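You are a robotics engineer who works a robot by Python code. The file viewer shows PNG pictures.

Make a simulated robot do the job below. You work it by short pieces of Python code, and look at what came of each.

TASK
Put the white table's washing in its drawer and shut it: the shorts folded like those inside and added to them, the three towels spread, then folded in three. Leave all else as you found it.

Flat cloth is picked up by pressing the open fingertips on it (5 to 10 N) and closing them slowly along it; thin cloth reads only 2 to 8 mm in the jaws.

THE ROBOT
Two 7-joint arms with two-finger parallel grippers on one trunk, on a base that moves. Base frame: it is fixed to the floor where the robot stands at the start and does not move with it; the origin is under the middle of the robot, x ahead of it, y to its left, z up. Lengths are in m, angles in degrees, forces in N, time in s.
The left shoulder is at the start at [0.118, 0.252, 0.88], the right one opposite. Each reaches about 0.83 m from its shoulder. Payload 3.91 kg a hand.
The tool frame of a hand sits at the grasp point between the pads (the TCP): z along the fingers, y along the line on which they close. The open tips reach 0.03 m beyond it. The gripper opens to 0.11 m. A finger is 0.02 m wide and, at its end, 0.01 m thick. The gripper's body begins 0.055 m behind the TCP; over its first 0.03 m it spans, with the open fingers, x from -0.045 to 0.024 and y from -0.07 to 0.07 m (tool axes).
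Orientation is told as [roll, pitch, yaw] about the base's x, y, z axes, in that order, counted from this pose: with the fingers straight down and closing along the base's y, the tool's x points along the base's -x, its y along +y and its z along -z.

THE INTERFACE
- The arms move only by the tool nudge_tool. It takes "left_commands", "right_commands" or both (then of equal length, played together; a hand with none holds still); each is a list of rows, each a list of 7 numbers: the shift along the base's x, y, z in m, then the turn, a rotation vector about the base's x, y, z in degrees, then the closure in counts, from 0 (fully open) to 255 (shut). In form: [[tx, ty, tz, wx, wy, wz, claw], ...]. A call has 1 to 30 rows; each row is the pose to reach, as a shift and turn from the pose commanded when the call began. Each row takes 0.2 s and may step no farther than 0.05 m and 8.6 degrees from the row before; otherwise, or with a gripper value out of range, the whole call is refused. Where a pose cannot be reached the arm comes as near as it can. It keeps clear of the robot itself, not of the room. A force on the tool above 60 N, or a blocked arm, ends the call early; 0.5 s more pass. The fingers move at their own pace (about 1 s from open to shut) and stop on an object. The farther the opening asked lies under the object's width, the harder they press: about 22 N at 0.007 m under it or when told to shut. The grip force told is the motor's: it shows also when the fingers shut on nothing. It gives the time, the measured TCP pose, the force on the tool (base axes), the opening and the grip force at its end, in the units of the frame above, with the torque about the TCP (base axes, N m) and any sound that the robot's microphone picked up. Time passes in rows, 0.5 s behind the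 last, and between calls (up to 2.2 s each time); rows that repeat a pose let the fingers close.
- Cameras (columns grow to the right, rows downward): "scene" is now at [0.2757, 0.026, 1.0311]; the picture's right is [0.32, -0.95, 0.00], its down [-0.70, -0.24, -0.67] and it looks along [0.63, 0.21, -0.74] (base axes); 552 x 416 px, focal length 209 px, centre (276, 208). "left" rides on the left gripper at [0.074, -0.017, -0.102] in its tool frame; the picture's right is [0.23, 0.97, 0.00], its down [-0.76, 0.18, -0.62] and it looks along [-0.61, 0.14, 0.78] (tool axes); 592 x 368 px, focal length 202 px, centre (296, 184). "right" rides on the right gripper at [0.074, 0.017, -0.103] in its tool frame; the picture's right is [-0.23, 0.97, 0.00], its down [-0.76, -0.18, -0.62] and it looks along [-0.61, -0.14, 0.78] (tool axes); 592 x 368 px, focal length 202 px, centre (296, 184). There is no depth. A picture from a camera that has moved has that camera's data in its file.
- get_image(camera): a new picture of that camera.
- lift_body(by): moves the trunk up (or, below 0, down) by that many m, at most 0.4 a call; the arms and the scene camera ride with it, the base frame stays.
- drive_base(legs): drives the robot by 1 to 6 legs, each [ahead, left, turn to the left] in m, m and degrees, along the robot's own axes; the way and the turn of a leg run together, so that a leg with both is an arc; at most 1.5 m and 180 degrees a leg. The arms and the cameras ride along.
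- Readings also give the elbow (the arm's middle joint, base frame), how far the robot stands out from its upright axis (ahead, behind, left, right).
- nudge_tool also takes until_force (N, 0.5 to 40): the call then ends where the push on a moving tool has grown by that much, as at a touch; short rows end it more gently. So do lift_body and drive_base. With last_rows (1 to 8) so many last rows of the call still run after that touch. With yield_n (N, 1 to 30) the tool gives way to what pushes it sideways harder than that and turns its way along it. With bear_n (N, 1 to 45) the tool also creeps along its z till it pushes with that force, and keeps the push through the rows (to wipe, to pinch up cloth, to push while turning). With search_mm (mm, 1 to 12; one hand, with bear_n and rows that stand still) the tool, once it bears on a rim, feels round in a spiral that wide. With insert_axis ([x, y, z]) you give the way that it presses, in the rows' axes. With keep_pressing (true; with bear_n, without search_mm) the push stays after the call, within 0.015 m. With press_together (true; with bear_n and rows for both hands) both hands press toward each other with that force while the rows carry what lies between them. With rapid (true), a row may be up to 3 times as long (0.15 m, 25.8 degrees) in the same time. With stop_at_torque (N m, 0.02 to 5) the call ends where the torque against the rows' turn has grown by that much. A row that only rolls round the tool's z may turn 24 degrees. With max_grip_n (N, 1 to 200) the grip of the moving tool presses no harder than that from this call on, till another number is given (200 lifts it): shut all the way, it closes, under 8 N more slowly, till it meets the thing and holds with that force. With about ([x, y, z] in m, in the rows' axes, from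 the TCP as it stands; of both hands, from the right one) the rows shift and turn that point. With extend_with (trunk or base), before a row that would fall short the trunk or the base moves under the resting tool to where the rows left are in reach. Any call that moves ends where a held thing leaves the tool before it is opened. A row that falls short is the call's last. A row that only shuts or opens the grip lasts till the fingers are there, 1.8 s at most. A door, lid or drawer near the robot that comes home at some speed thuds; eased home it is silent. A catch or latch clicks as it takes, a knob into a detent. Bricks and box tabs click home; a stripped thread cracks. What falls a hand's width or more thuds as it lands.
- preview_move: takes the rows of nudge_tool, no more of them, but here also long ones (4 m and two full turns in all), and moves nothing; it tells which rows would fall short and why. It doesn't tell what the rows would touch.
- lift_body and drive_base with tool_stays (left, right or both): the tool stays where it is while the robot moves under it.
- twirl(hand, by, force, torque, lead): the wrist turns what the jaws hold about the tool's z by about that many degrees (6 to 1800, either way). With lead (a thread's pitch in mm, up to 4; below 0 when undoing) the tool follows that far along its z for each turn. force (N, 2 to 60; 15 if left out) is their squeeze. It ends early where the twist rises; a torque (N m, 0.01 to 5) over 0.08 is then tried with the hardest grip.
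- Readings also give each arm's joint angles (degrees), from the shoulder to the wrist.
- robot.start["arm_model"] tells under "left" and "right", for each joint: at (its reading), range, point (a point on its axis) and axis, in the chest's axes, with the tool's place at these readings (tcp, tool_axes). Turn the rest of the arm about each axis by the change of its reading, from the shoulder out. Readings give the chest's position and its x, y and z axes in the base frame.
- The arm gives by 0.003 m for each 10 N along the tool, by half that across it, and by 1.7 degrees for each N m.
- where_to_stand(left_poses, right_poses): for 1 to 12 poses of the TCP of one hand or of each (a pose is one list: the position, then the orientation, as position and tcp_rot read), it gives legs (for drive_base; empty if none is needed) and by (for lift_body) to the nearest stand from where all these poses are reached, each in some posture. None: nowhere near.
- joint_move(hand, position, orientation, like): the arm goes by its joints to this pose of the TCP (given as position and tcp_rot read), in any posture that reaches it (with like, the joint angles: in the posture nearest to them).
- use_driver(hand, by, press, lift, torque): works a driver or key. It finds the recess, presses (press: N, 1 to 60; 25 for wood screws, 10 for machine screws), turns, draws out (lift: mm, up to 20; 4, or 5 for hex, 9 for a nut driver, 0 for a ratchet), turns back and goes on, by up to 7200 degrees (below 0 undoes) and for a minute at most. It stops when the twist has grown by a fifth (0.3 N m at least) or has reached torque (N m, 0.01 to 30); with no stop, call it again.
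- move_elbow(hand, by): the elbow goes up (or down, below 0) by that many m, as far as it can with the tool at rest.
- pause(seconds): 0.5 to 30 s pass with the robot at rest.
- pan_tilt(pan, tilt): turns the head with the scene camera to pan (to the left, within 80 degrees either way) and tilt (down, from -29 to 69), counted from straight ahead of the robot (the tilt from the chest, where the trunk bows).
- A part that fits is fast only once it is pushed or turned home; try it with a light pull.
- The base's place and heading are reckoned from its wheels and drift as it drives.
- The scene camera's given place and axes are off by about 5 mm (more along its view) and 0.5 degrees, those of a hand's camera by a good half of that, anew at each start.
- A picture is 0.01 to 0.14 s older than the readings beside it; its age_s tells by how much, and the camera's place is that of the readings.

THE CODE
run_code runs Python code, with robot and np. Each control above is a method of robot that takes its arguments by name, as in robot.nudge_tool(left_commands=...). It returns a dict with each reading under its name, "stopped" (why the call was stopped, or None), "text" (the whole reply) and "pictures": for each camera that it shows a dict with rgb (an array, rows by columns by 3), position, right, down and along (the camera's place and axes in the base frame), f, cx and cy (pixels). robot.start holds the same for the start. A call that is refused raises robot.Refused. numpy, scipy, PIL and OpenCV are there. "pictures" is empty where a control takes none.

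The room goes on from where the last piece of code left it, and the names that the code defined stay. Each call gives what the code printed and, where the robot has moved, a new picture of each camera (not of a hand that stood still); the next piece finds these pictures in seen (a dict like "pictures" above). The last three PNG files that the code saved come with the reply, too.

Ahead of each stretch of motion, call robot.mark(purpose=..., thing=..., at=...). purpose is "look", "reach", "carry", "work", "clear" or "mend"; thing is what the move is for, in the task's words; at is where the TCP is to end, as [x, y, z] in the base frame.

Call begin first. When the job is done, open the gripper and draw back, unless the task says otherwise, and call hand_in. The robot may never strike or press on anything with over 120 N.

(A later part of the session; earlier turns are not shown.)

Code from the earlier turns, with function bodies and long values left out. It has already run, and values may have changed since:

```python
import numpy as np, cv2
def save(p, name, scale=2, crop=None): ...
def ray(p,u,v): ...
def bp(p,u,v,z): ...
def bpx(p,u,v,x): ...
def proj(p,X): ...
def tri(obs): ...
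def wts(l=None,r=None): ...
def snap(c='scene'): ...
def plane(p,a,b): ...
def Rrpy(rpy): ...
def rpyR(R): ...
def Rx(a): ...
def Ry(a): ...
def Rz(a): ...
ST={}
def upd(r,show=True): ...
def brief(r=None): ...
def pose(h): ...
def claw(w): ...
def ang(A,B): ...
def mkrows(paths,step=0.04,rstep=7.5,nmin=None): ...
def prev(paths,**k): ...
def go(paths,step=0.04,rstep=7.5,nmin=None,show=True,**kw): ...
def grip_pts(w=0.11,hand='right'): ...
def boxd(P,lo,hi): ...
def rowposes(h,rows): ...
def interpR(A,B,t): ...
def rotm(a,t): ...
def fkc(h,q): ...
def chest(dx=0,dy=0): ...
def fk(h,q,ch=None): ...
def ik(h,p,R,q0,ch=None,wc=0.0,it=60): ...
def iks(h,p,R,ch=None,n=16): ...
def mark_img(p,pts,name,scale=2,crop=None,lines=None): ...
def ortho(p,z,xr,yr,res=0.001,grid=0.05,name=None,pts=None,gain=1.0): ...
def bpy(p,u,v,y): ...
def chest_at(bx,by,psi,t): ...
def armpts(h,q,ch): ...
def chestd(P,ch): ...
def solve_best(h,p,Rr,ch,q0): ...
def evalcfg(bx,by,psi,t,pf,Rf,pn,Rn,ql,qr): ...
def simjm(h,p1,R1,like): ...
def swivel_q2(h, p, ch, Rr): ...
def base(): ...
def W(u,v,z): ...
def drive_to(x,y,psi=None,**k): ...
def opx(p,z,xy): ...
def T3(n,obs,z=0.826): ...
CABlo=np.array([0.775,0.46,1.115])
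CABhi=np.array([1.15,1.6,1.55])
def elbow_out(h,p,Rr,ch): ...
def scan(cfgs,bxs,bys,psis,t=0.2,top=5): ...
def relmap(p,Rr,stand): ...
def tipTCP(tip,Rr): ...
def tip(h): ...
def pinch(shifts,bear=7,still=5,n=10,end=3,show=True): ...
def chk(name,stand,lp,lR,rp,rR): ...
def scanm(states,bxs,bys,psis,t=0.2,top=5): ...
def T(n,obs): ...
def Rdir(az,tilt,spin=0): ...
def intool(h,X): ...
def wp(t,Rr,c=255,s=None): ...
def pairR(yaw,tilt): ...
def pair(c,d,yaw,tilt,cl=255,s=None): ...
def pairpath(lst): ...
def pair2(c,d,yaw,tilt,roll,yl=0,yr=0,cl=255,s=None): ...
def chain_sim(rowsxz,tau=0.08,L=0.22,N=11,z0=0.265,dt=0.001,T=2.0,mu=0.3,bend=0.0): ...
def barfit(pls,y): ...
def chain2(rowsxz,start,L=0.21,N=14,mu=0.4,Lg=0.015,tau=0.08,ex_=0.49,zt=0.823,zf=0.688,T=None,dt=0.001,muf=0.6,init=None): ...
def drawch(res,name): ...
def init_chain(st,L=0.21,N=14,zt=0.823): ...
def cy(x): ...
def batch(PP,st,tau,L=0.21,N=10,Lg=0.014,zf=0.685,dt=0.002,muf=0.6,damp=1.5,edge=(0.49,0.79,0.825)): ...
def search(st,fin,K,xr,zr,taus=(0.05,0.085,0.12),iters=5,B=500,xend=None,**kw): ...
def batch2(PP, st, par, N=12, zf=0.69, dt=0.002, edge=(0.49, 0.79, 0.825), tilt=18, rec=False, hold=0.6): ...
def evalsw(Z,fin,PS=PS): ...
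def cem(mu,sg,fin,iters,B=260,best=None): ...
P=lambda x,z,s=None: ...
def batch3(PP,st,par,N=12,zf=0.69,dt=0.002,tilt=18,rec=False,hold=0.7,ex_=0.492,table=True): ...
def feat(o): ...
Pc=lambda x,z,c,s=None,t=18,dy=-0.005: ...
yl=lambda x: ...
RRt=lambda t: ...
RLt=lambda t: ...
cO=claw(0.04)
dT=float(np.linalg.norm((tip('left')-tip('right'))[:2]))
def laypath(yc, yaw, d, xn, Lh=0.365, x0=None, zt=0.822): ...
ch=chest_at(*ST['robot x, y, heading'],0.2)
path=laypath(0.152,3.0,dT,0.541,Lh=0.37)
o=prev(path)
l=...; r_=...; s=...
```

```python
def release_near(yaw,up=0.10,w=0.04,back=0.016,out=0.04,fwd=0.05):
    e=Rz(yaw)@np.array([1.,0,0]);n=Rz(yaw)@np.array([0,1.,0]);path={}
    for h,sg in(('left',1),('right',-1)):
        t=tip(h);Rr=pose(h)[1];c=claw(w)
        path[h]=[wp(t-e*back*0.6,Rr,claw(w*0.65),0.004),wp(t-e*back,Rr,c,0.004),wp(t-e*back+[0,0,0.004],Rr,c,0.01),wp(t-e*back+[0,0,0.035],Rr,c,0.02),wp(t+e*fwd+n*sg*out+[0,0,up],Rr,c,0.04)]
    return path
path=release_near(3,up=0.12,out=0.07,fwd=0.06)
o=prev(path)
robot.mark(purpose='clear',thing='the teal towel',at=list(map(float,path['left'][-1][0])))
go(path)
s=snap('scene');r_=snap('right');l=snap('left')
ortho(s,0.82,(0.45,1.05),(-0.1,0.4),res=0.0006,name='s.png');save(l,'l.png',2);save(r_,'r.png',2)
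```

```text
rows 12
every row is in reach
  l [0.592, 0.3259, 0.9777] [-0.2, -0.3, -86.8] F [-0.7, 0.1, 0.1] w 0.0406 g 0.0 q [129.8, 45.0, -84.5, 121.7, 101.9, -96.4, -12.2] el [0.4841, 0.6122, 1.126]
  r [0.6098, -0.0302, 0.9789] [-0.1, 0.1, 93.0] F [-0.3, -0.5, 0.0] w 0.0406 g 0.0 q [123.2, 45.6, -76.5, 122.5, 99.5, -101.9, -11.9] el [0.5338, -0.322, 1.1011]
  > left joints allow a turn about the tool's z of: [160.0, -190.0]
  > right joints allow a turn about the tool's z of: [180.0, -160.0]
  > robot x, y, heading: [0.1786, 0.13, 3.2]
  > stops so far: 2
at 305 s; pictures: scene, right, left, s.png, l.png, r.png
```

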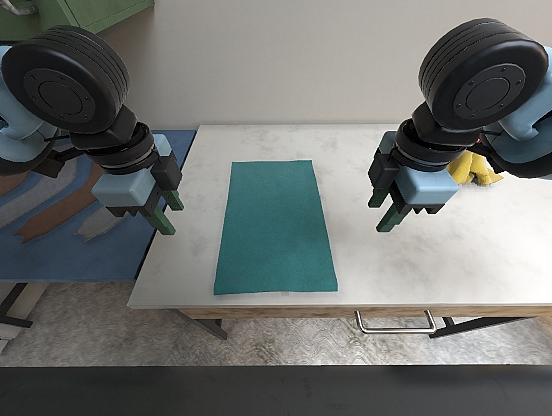

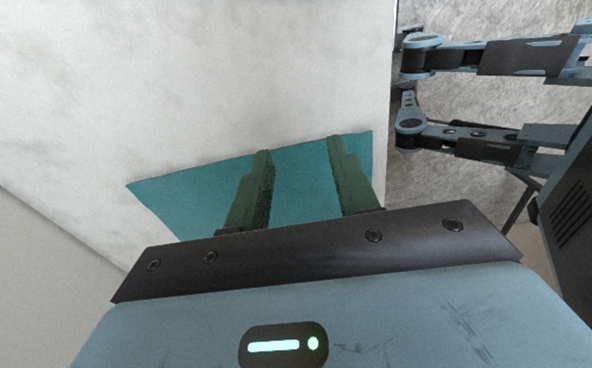

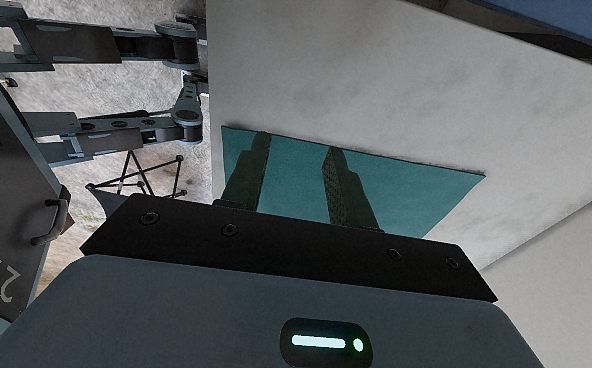

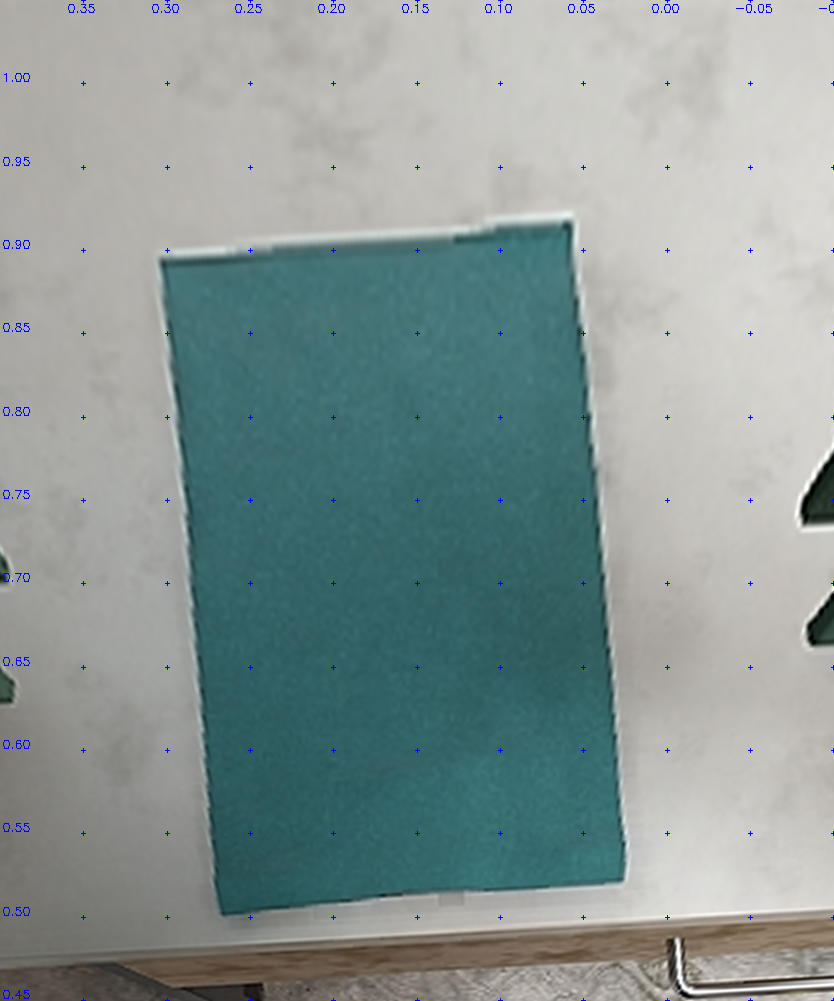

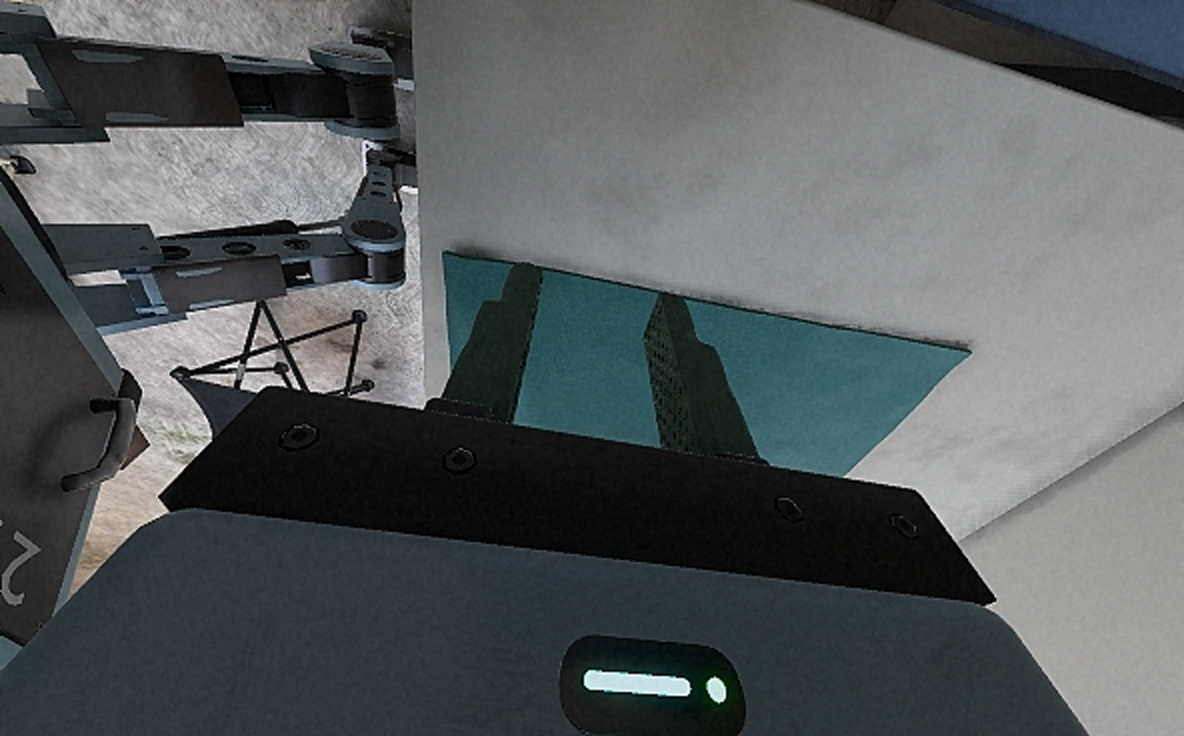

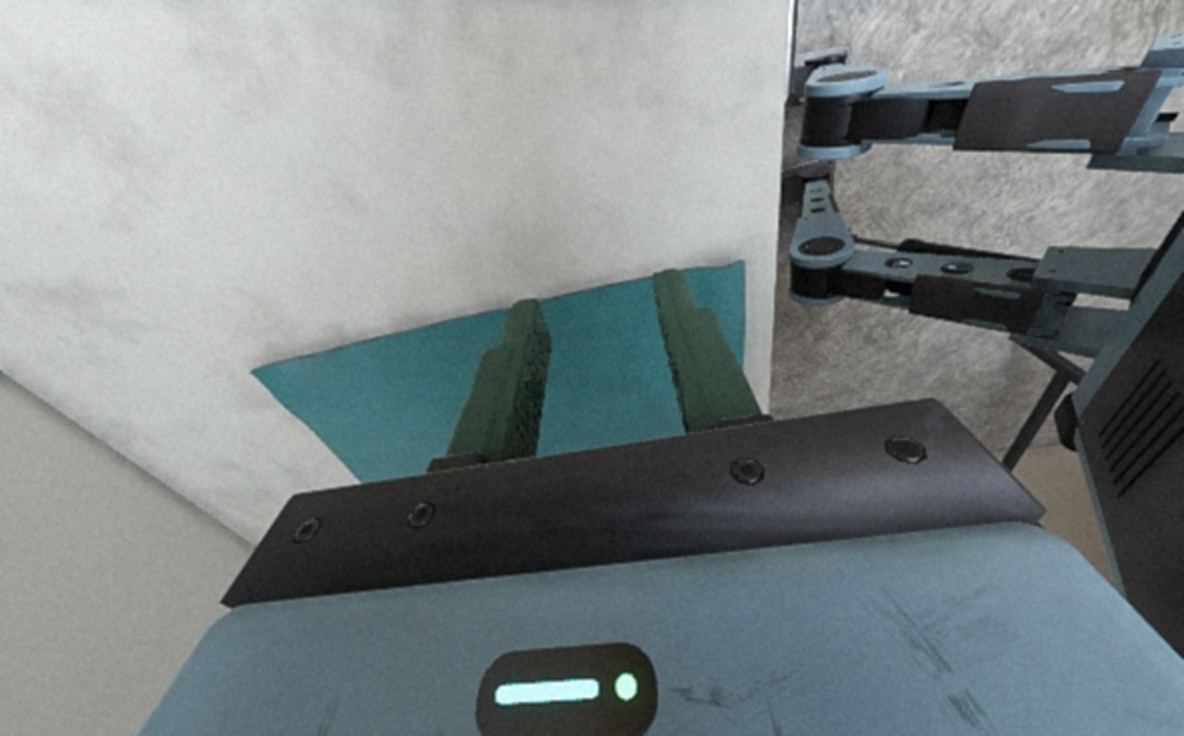

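```python
teal=[bp(s,u,v,0.821) for u,v in[(214,294.5),(338,290.5),(232,162),(312,160)]];print(np.round(teal,3))
robot.mark(purpose='reach',thing='the yellow towel',at=[0.86,-0.49,0.86])
drive_to(0.29,-0.36,3)
s=snap('scene');r_=snap('right');l=snap('left')
ortho(s,0.825,(0.72,1.17),(-0.68,-0.12),res=0.0005,name='s.png');save(l,'l.png',2);save(r_,'r.png',2)
```

```text
[[0.502 0.267 0.821]
 [0.522 0.026 0.821]
 [0.894 0.304 0.821]
 [0.917 0.056 0.821]]
STOPPED: stopped in leg 1: the robot was blocked (the scanner: something stands in the base's way); the commanded pose is now the measured one
  l [0.688, -0.0833, 0.9776] [-0.2, -0.2, -86.7] F [-0.7, 0.1, 0.1] w 0.0406 g 0.0 q [129.8, 44.9, -84.5, 121.6, 101.8, -96.5, -12.2] el [0.5779, 0.203, 1.126]
  r [0.7059, -0.44, 0.9788] [-0.1, 0.1, 93.2] F [0.0, -0.3, 0.0] w 0.0406 g 0.0 q [123.2, 45.7, -76.5, 122.5, 99.5, -101.9, -11.9] el [0.6309, -0.7312, 1.1009]
  > robot x, y, heading: [0.2796, -0.2817, 3.2]
  > stops so far: 3
  > stopped in leg 1: the robot was blocked (the scanner: something stands in the base's way); the commanded pose is now the measured one
at 314 s; pictures: scene, right, left, s.png, l.png, r.png
```

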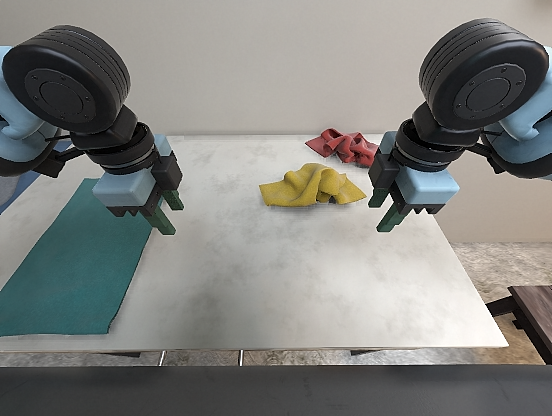

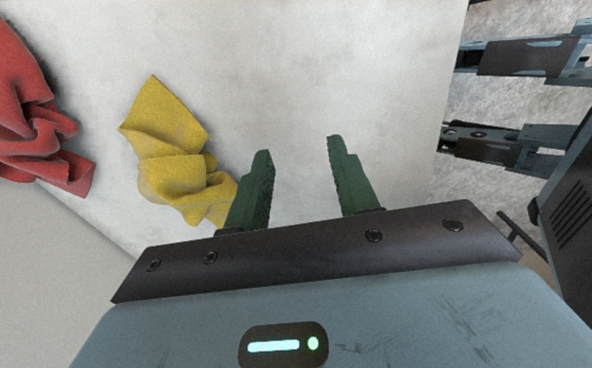

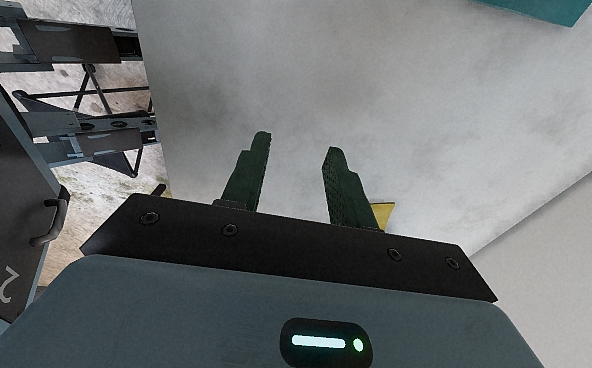

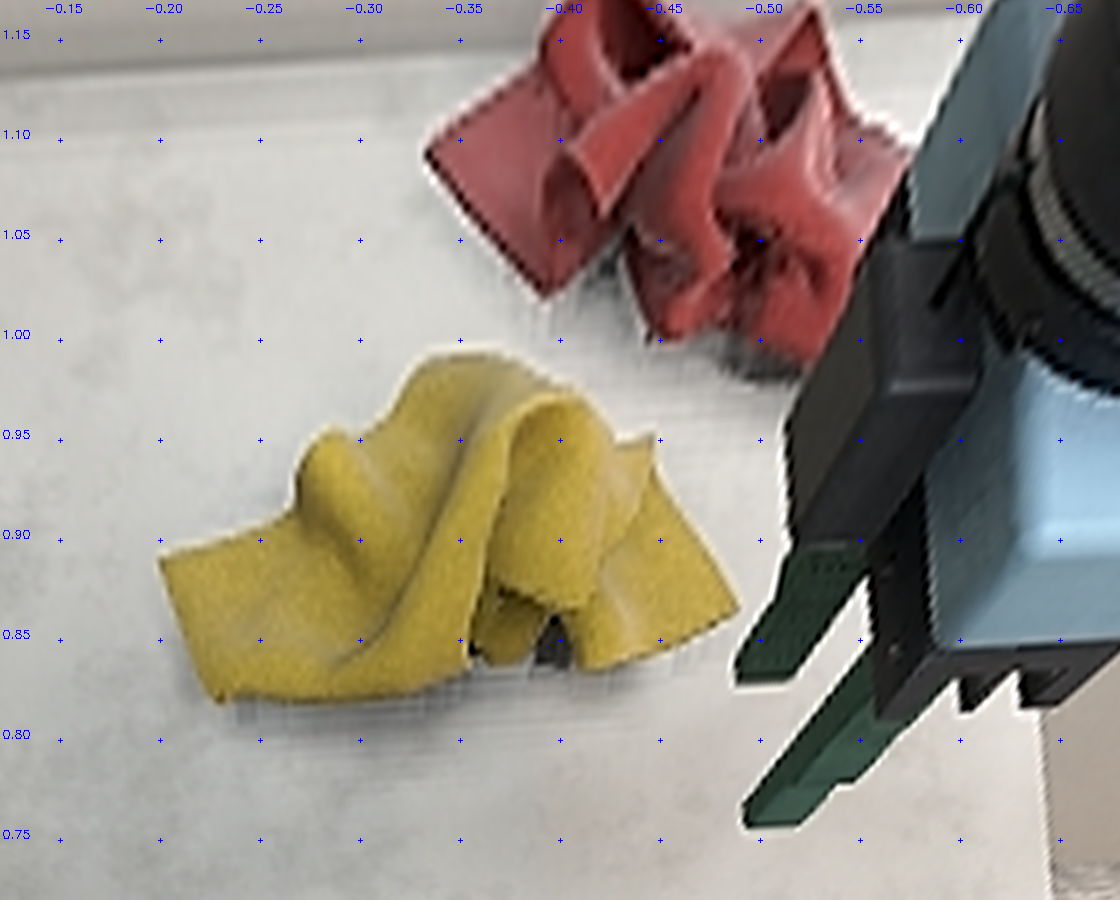

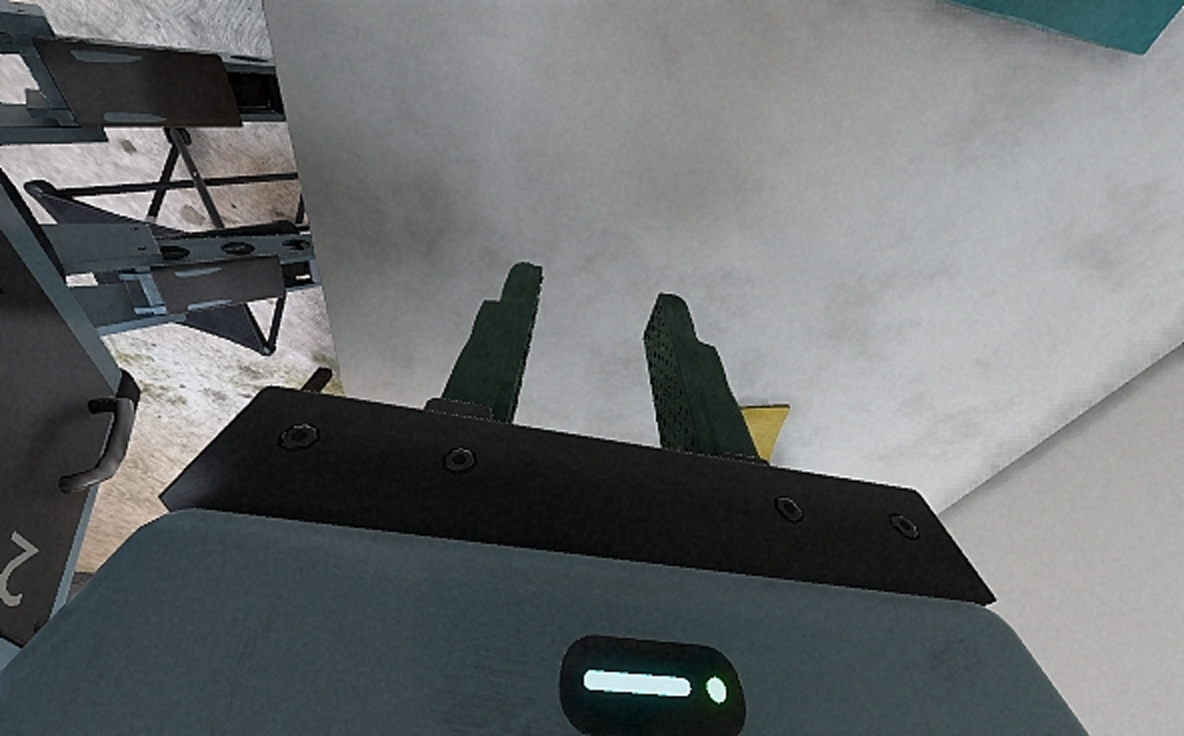

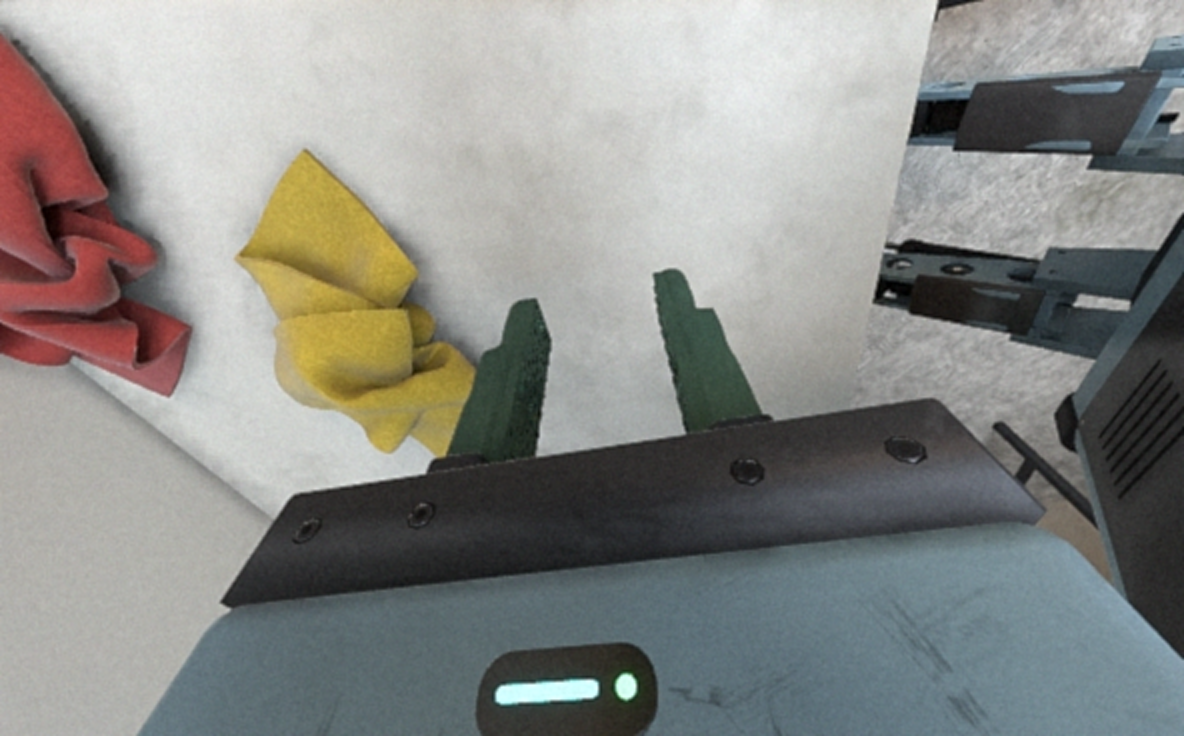

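```python
save(s,'s.png',9,crop=(252,120,385,215));save(r_,'r.png',6,crop=(105,60,255,240))
```

```text
at 314 s; pictures: s.png, r.png
```

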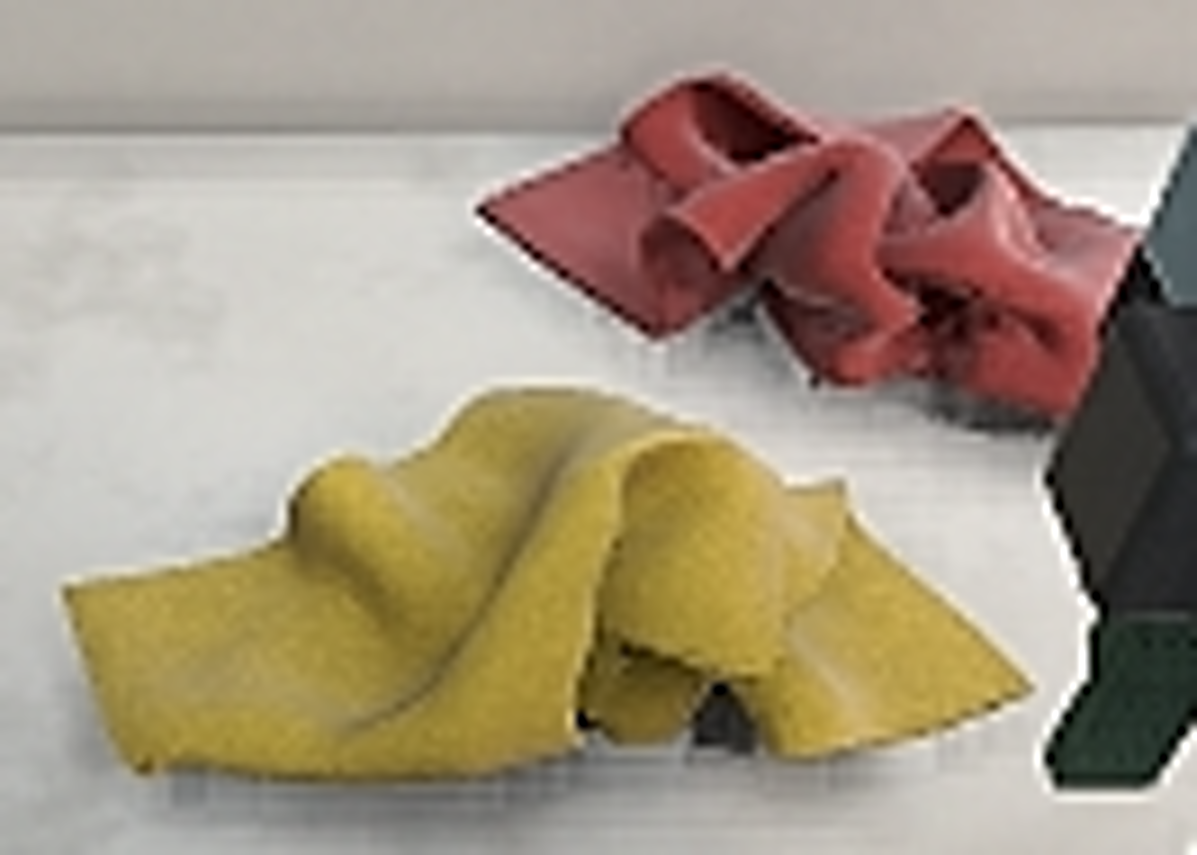

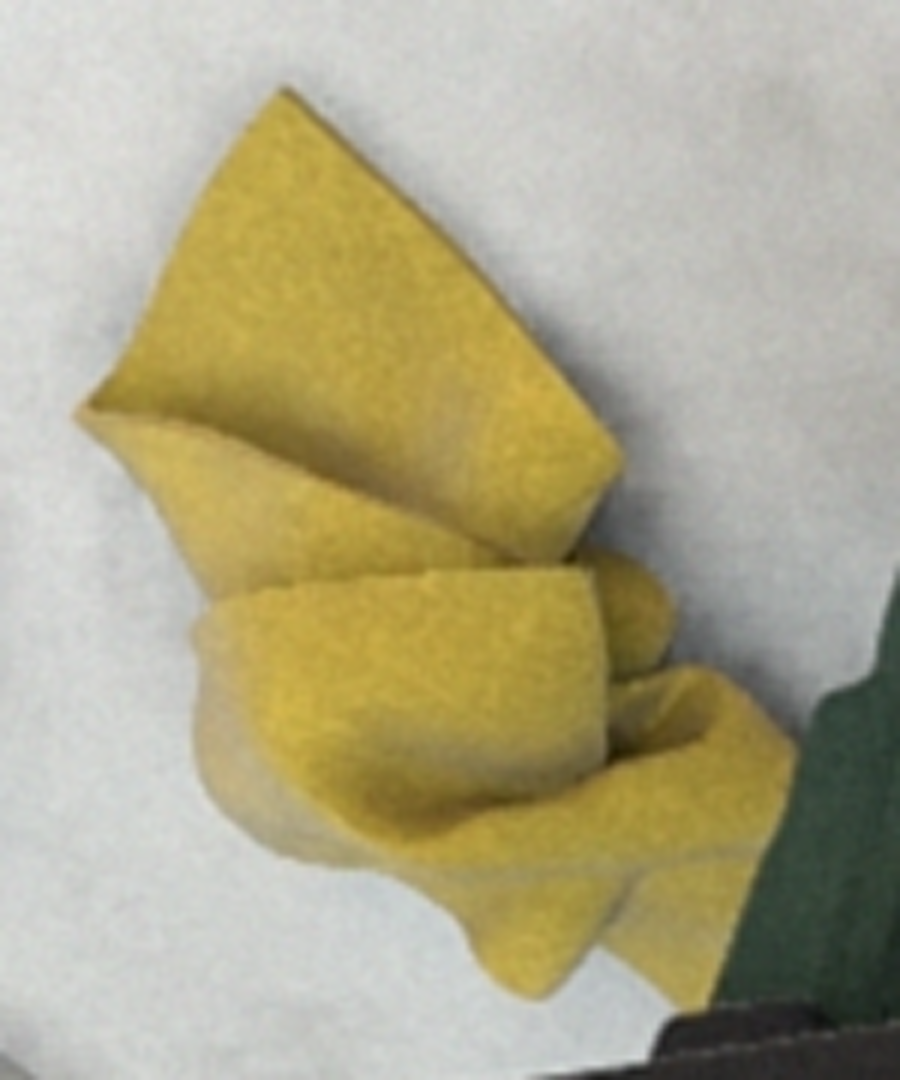

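```python
path={'left':[wp([0.83,-0.215,0.93],pairR(0,5)[0],cO,0.035)],'right':[wp([0.86,-0.475,0.915],pairR(8,0)[1],cO,0.035)]}
o=prev(path)
if 'every row' in o['text']:
    go(path)
    s2=snap('scene');r2=snap('right');l2=snap('left')
    save(l2,'l.png',2);save(r2,'r.png',2);save(s2,'s.png',5,crop=(220,110,420,240))
```

```text
rows 6
every row is in reach
  l [0.8266, -0.2148, 0.9605] [4.8, 0.0, -90.0] F [-0.9, 0.1, 0.0] w 0.0406 g 0.1 q [127.9, 15.4, -88.2, 84.4, 92.0, -92.3, -24.1] el [0.6601, 0.0528, 1.1239]
  r [0.8594, -0.475, 0.9453] [-0.3, -0.2, 97.8] F [-0.3, -0.2, -0.2] w 0.0406 g 0.0 q [119.7, 39.2, -79.3, 89.1, 88.8, -99.6, -44.8] el [0.6531, -0.6998, 1.0833]
  > left joints allow a turn about the tool's z of: [140.0, -190.0]
  > right joints allow a turn about the tool's z of: [210.0, -120.0]
  > robot x, y, heading: [0.2796, -0.2817, 3.2]
  > stops so far: 3
at 316 s; pictures: scene, right, left, l.png, r.png, s.png
```

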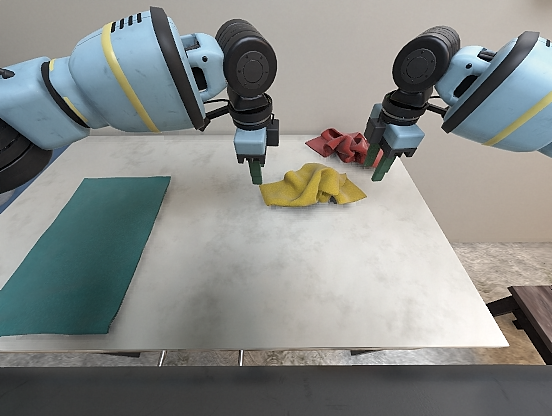

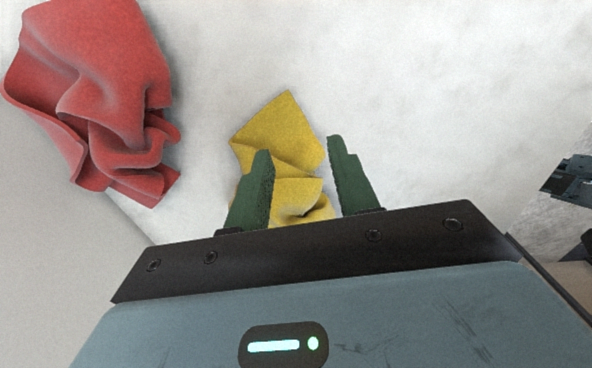

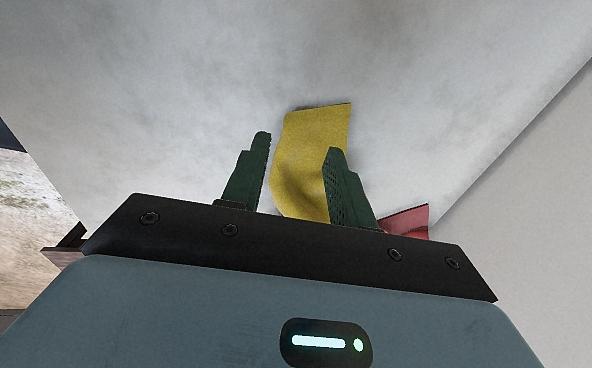

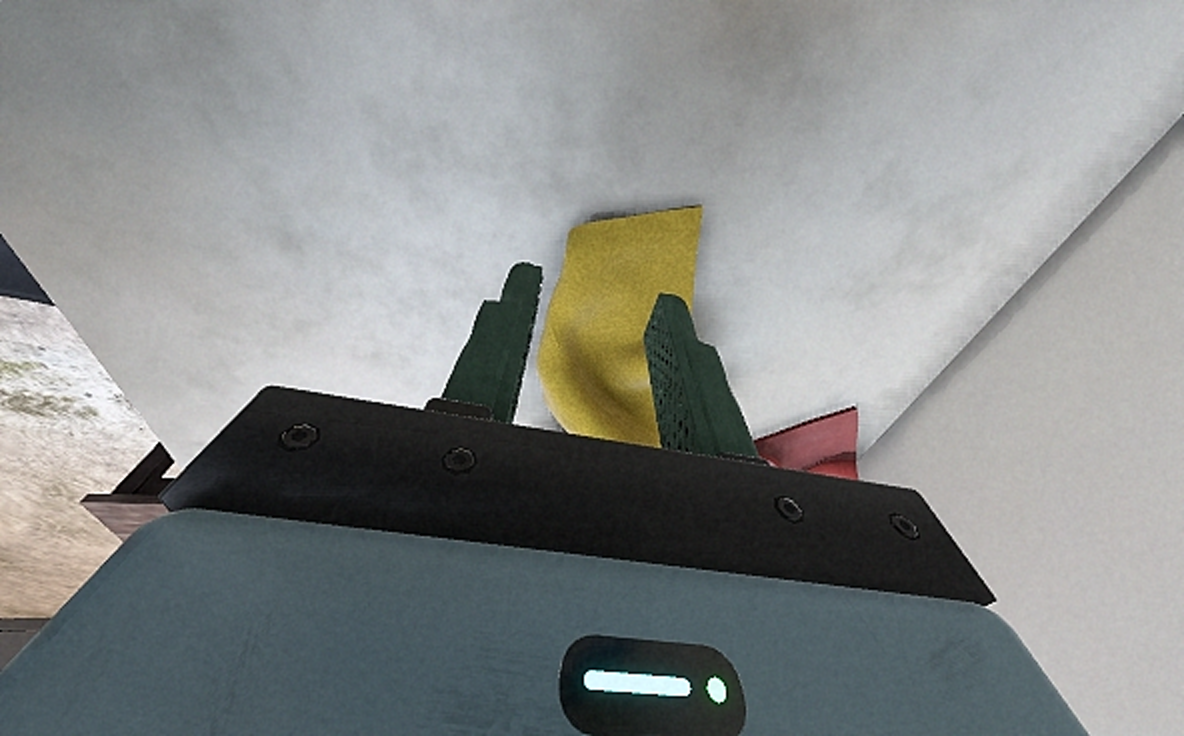

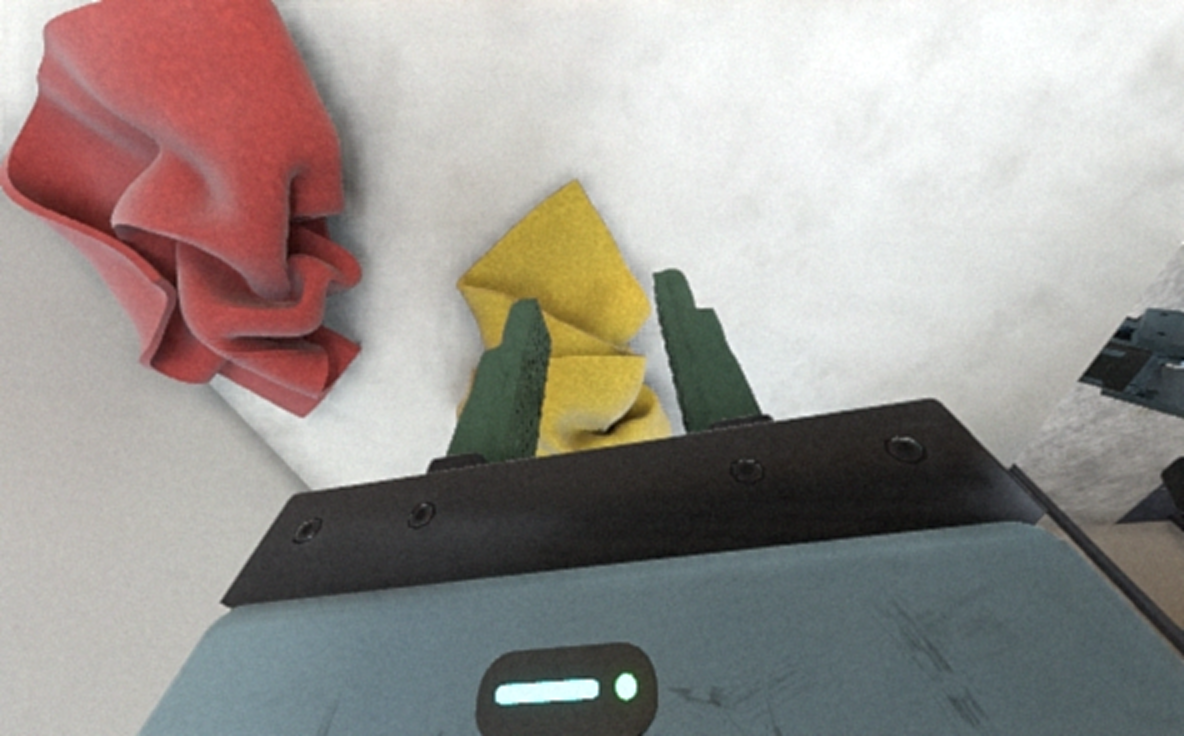

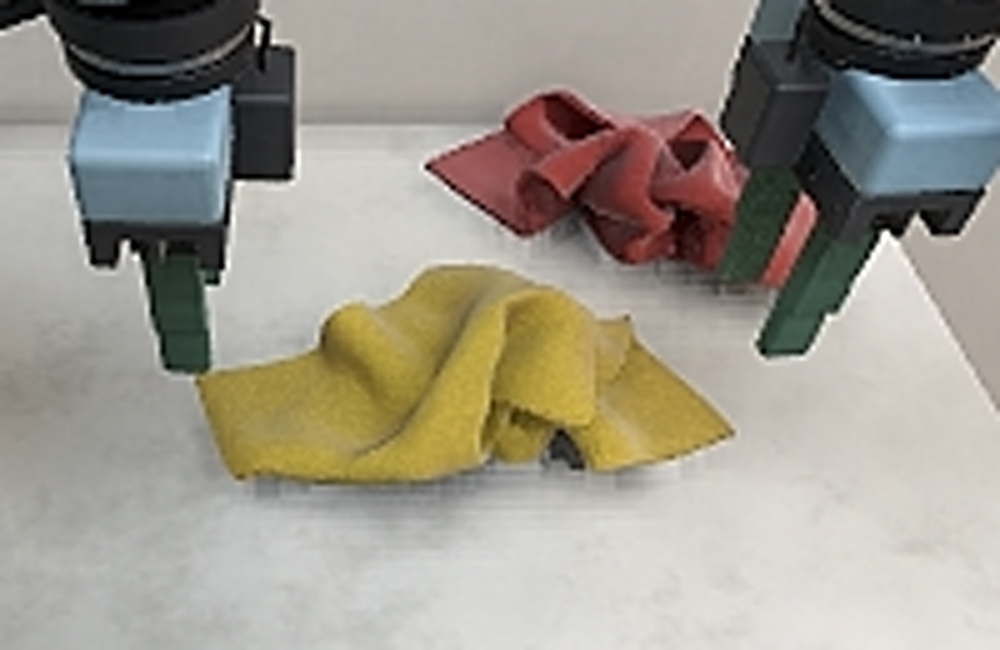

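```python
C3=T('C3',[(s,338.1,194.7),(r_,203.3,154.8),(r2,322.3,177.7)])
C2=T('C2',[(s,366.8,196.5),(r_,152.7,74.5),(r2,288.3,89.5)])
T('F',[(s,345.5,173.8),(r_,117.8,128.7),(r2,228.5,142.5)])
T('N',[(s,339,204),(r_,209,136.5),(r2,326,153)])
T('C1',[(s,259,185.6),(l2,351,103)])
T('C3edge',[(s,321,191.5),(r_,206,186),(r2,311,209)])
save(r2,'r.png',8,crop=(215,80,350,230))
```

```text
C3 [ 0.836  -0.404   0.8555] [[0.4, 1.2], [-1.5, 1.3], [-0.4, 0.4]]
C2 [ 0.8684 -0.4955  0.8173] [[1.1, 1.2], [-0.4, 2.4], [-1.5, 0.8]]
F [ 0.9461 -0.446   0.8266] [[0.5, 0.7], [0.1, 1.6], [-1.1, -0.1]]
N [ 0.8312 -0.4156  0.8248] [[1.5, 1.4], [0.4, 0.3], [-2.7, 3.0]]
C1 [ 0.9023 -0.1987  0.8135] [[0.6, -0.5], [-0.6, -1.7]]
C3edge [ 0.8493 -0.3599  0.8593] [[-0.6, -1.3], [0.4, -0.3], [1.5, -1.7]]
at 316 s; pictures: r.png
```

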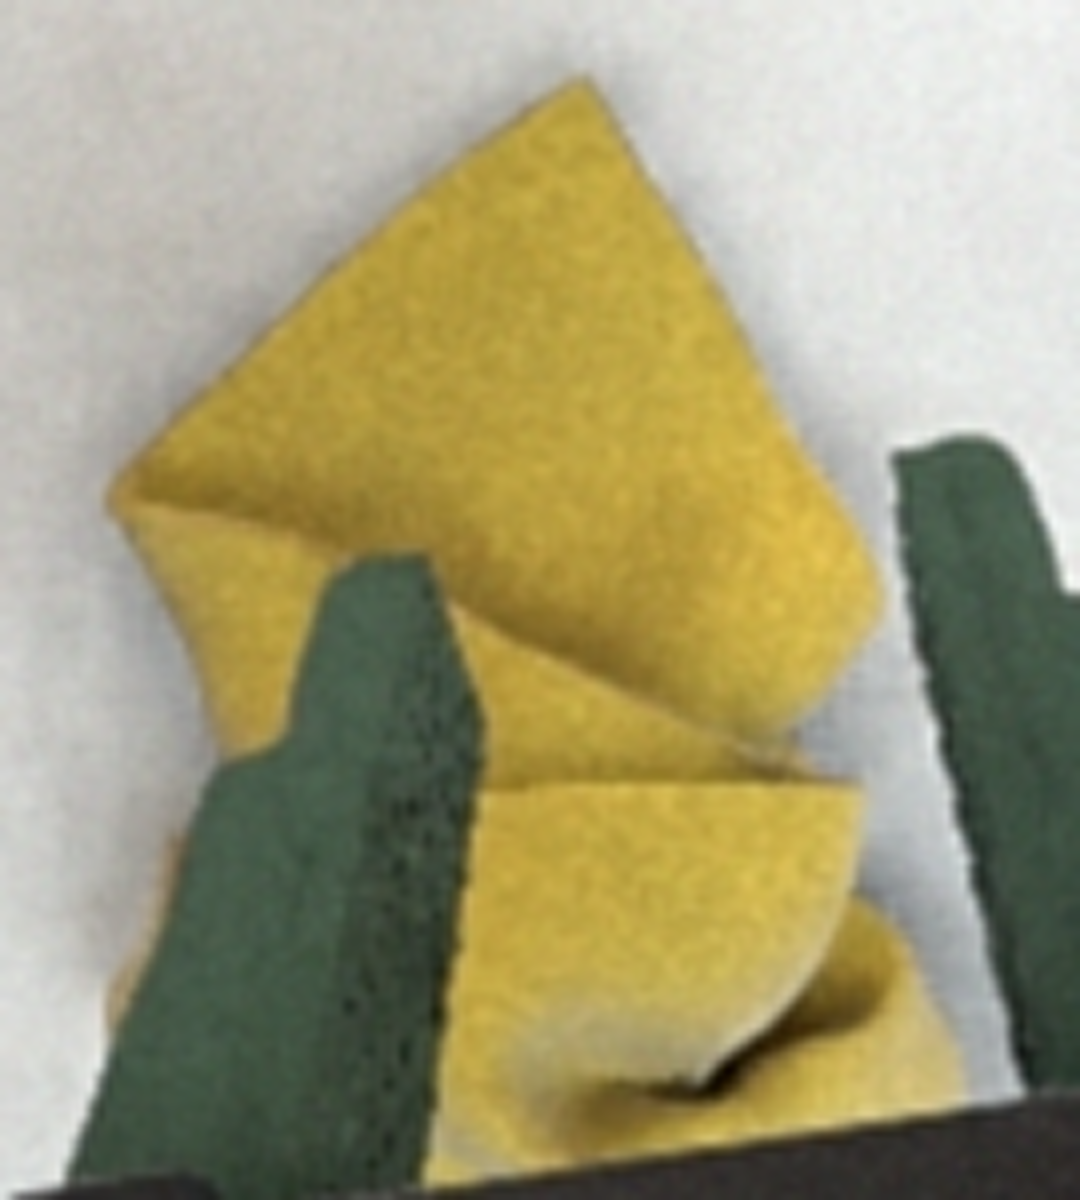

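```python
C2=bp(r2,288.3,89.5,0.822);print(C2)
Rp=pairR(26,0)[1];g=C2+Rz(26)@[0.016,0.016,0];g[2]=0.825
robot.mark(purpose='reach',thing="the yellow towel's right corner",at=list(map(float,g+[0,0,0.03])))
path={'right':[wp(g+[0,0,0.03],Rp,cO,0.03),wp(g,Rp,cO,0.015)]}
o=prev(path)
go(path,show=False)
pinch({'right':[0,0,0]},bear=6,still=4,n=9,end=2)
r_=snap('right');save(r_,'r.png',4,crop=(180,60,420,240));print(tip('right'))
```

```text
[ 0.86647035 -0.49719992  0.822     ]
rows 5
every row is in reach
  l [0.827, -0.2149, 0.9599] [4.8, 0.0, -89.9] F [-0.8, 0.0, 0.0] w 0.0406 g 0.1 q [127.6, 15.4, -88.4, 84.4, 91.9, -92.1, -24.1] el [0.6601, 0.0528, 1.1239]
  r [0.8753, -0.4751, 0.8502] [0.0, 0.2, 116.2] F [1.3, 0.1, 5.3] w 0.0047 g 22.0 q [111.6, 37.5, -83.4, 84.7, 82.5, -90.3, -66.2] el [0.6551, -0.6911, 1.043]
  > right joints allow a turn about the tool's z of: [240.0, -100.0]
  > robot x, y, heading: [0.2796, -0.2817, 3.2]
  > stops so far: 3
[ 0.87534623 -0.47519396  0.82020018]
at 321 s; pictures: scene, right, r.png
```

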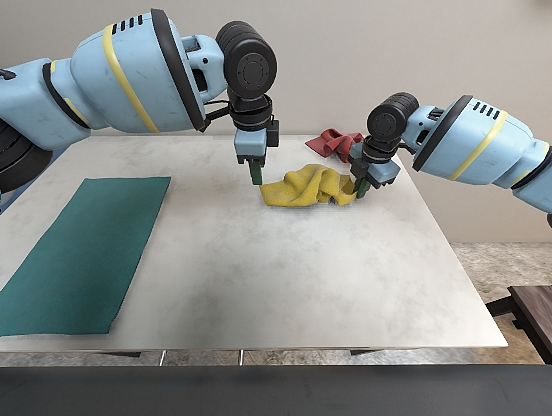

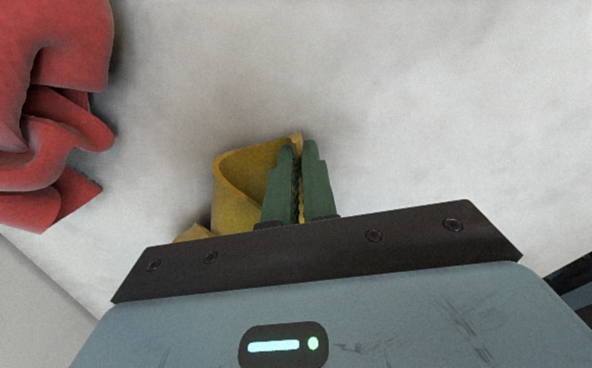

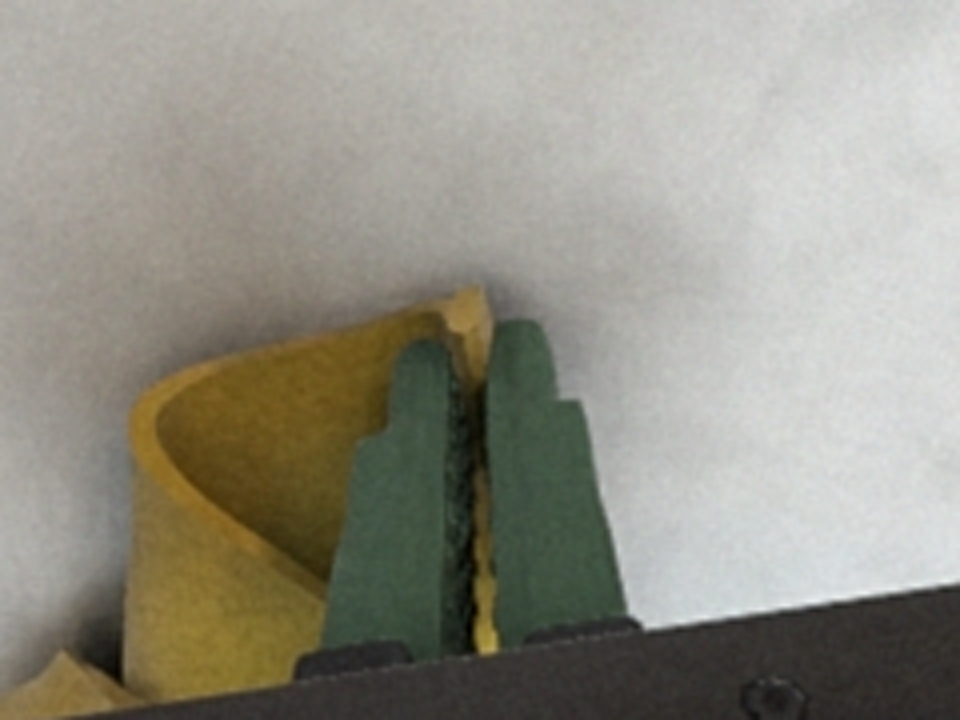

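```python
t=tip('right')
robot.mark(purpose='carry',thing='the yellow towel, lifted by one corner',at=[0.80,-0.385,1.32])
c6=claw(0.06)
path={'right':[wp(t+[0,0,0.03],Rp,255,0.02),wp([0.86,-0.455,0.97],pairR(20,10)[1],255,0.045),wp([0.83,-0.41,1.16],pairR(10,30)[1],255,0.045),wp([0.82,-0.385,1.27],pairR(4,42)[1],255,0.035),wp([0.82,-0.385,1.30],pairR(3,45)[1],255,0.015)],
      'left':[wp([0.82,-0.205,0.935],pairR(-2,8)[0],cO),wp([0.78,-0.18,0.96],Rdir(-12,22,-90),c6),wp([0.745,-0.17,1.0],Rdir(-25,42,-90),c6),wp([0.735,-0.18,1.02],Rdir(-32,54,-90),c6),wp([0.735,-0.185,1.025],Rdir(-34,57,-90),c6)]}
o=prev(path)
if 'every row' in o['text']:
    go(path)
    s=snap('scene');r_=snap('right');l=snap('left')
    save(s,'s.png',2);save(l,'l.png',2);save(r_,'r.png',2);print(tip('left'),tip('right'))
```

```text
rows 16
every row is in reach
  l [0.7142, -0.1718, 1.0412] [57.2, 0.2, -123.9] F [-0.7, 0.5, 0.6] w 0.0597 g 0.1 q [127.0, 50.0, -81.7, 143.7, 51.9, -65.9, -23.2] el [0.559, 0.2232, 1.1131]
  r [0.7978, -0.3871, 1.3177] [-44.6, 0.1, 92.9] F [0.4, -0.5, -1.0] w 0.0043 g 21.6 q [157.6, 27.3, -70.4, 90.5, 82.7, -106.1, -28.9] el [0.6142, -0.6421, 1.2771]
  > left joints allow a turn about the tool's z of: [170.0, -240.0]
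  > right joints allow a turn about the tool's z of: [200.0, -140.0]
  > robot x, y, heading: [0.2796, -0.2817, 3.2]
  > stops so far: 3
[ 0.73516206 -0.18581757  1.02494885] [ 0.8188395  -0.38607151  1.29633925]
at 325 s; pictures: scene, right, left, s.png, l.png, r.png
```

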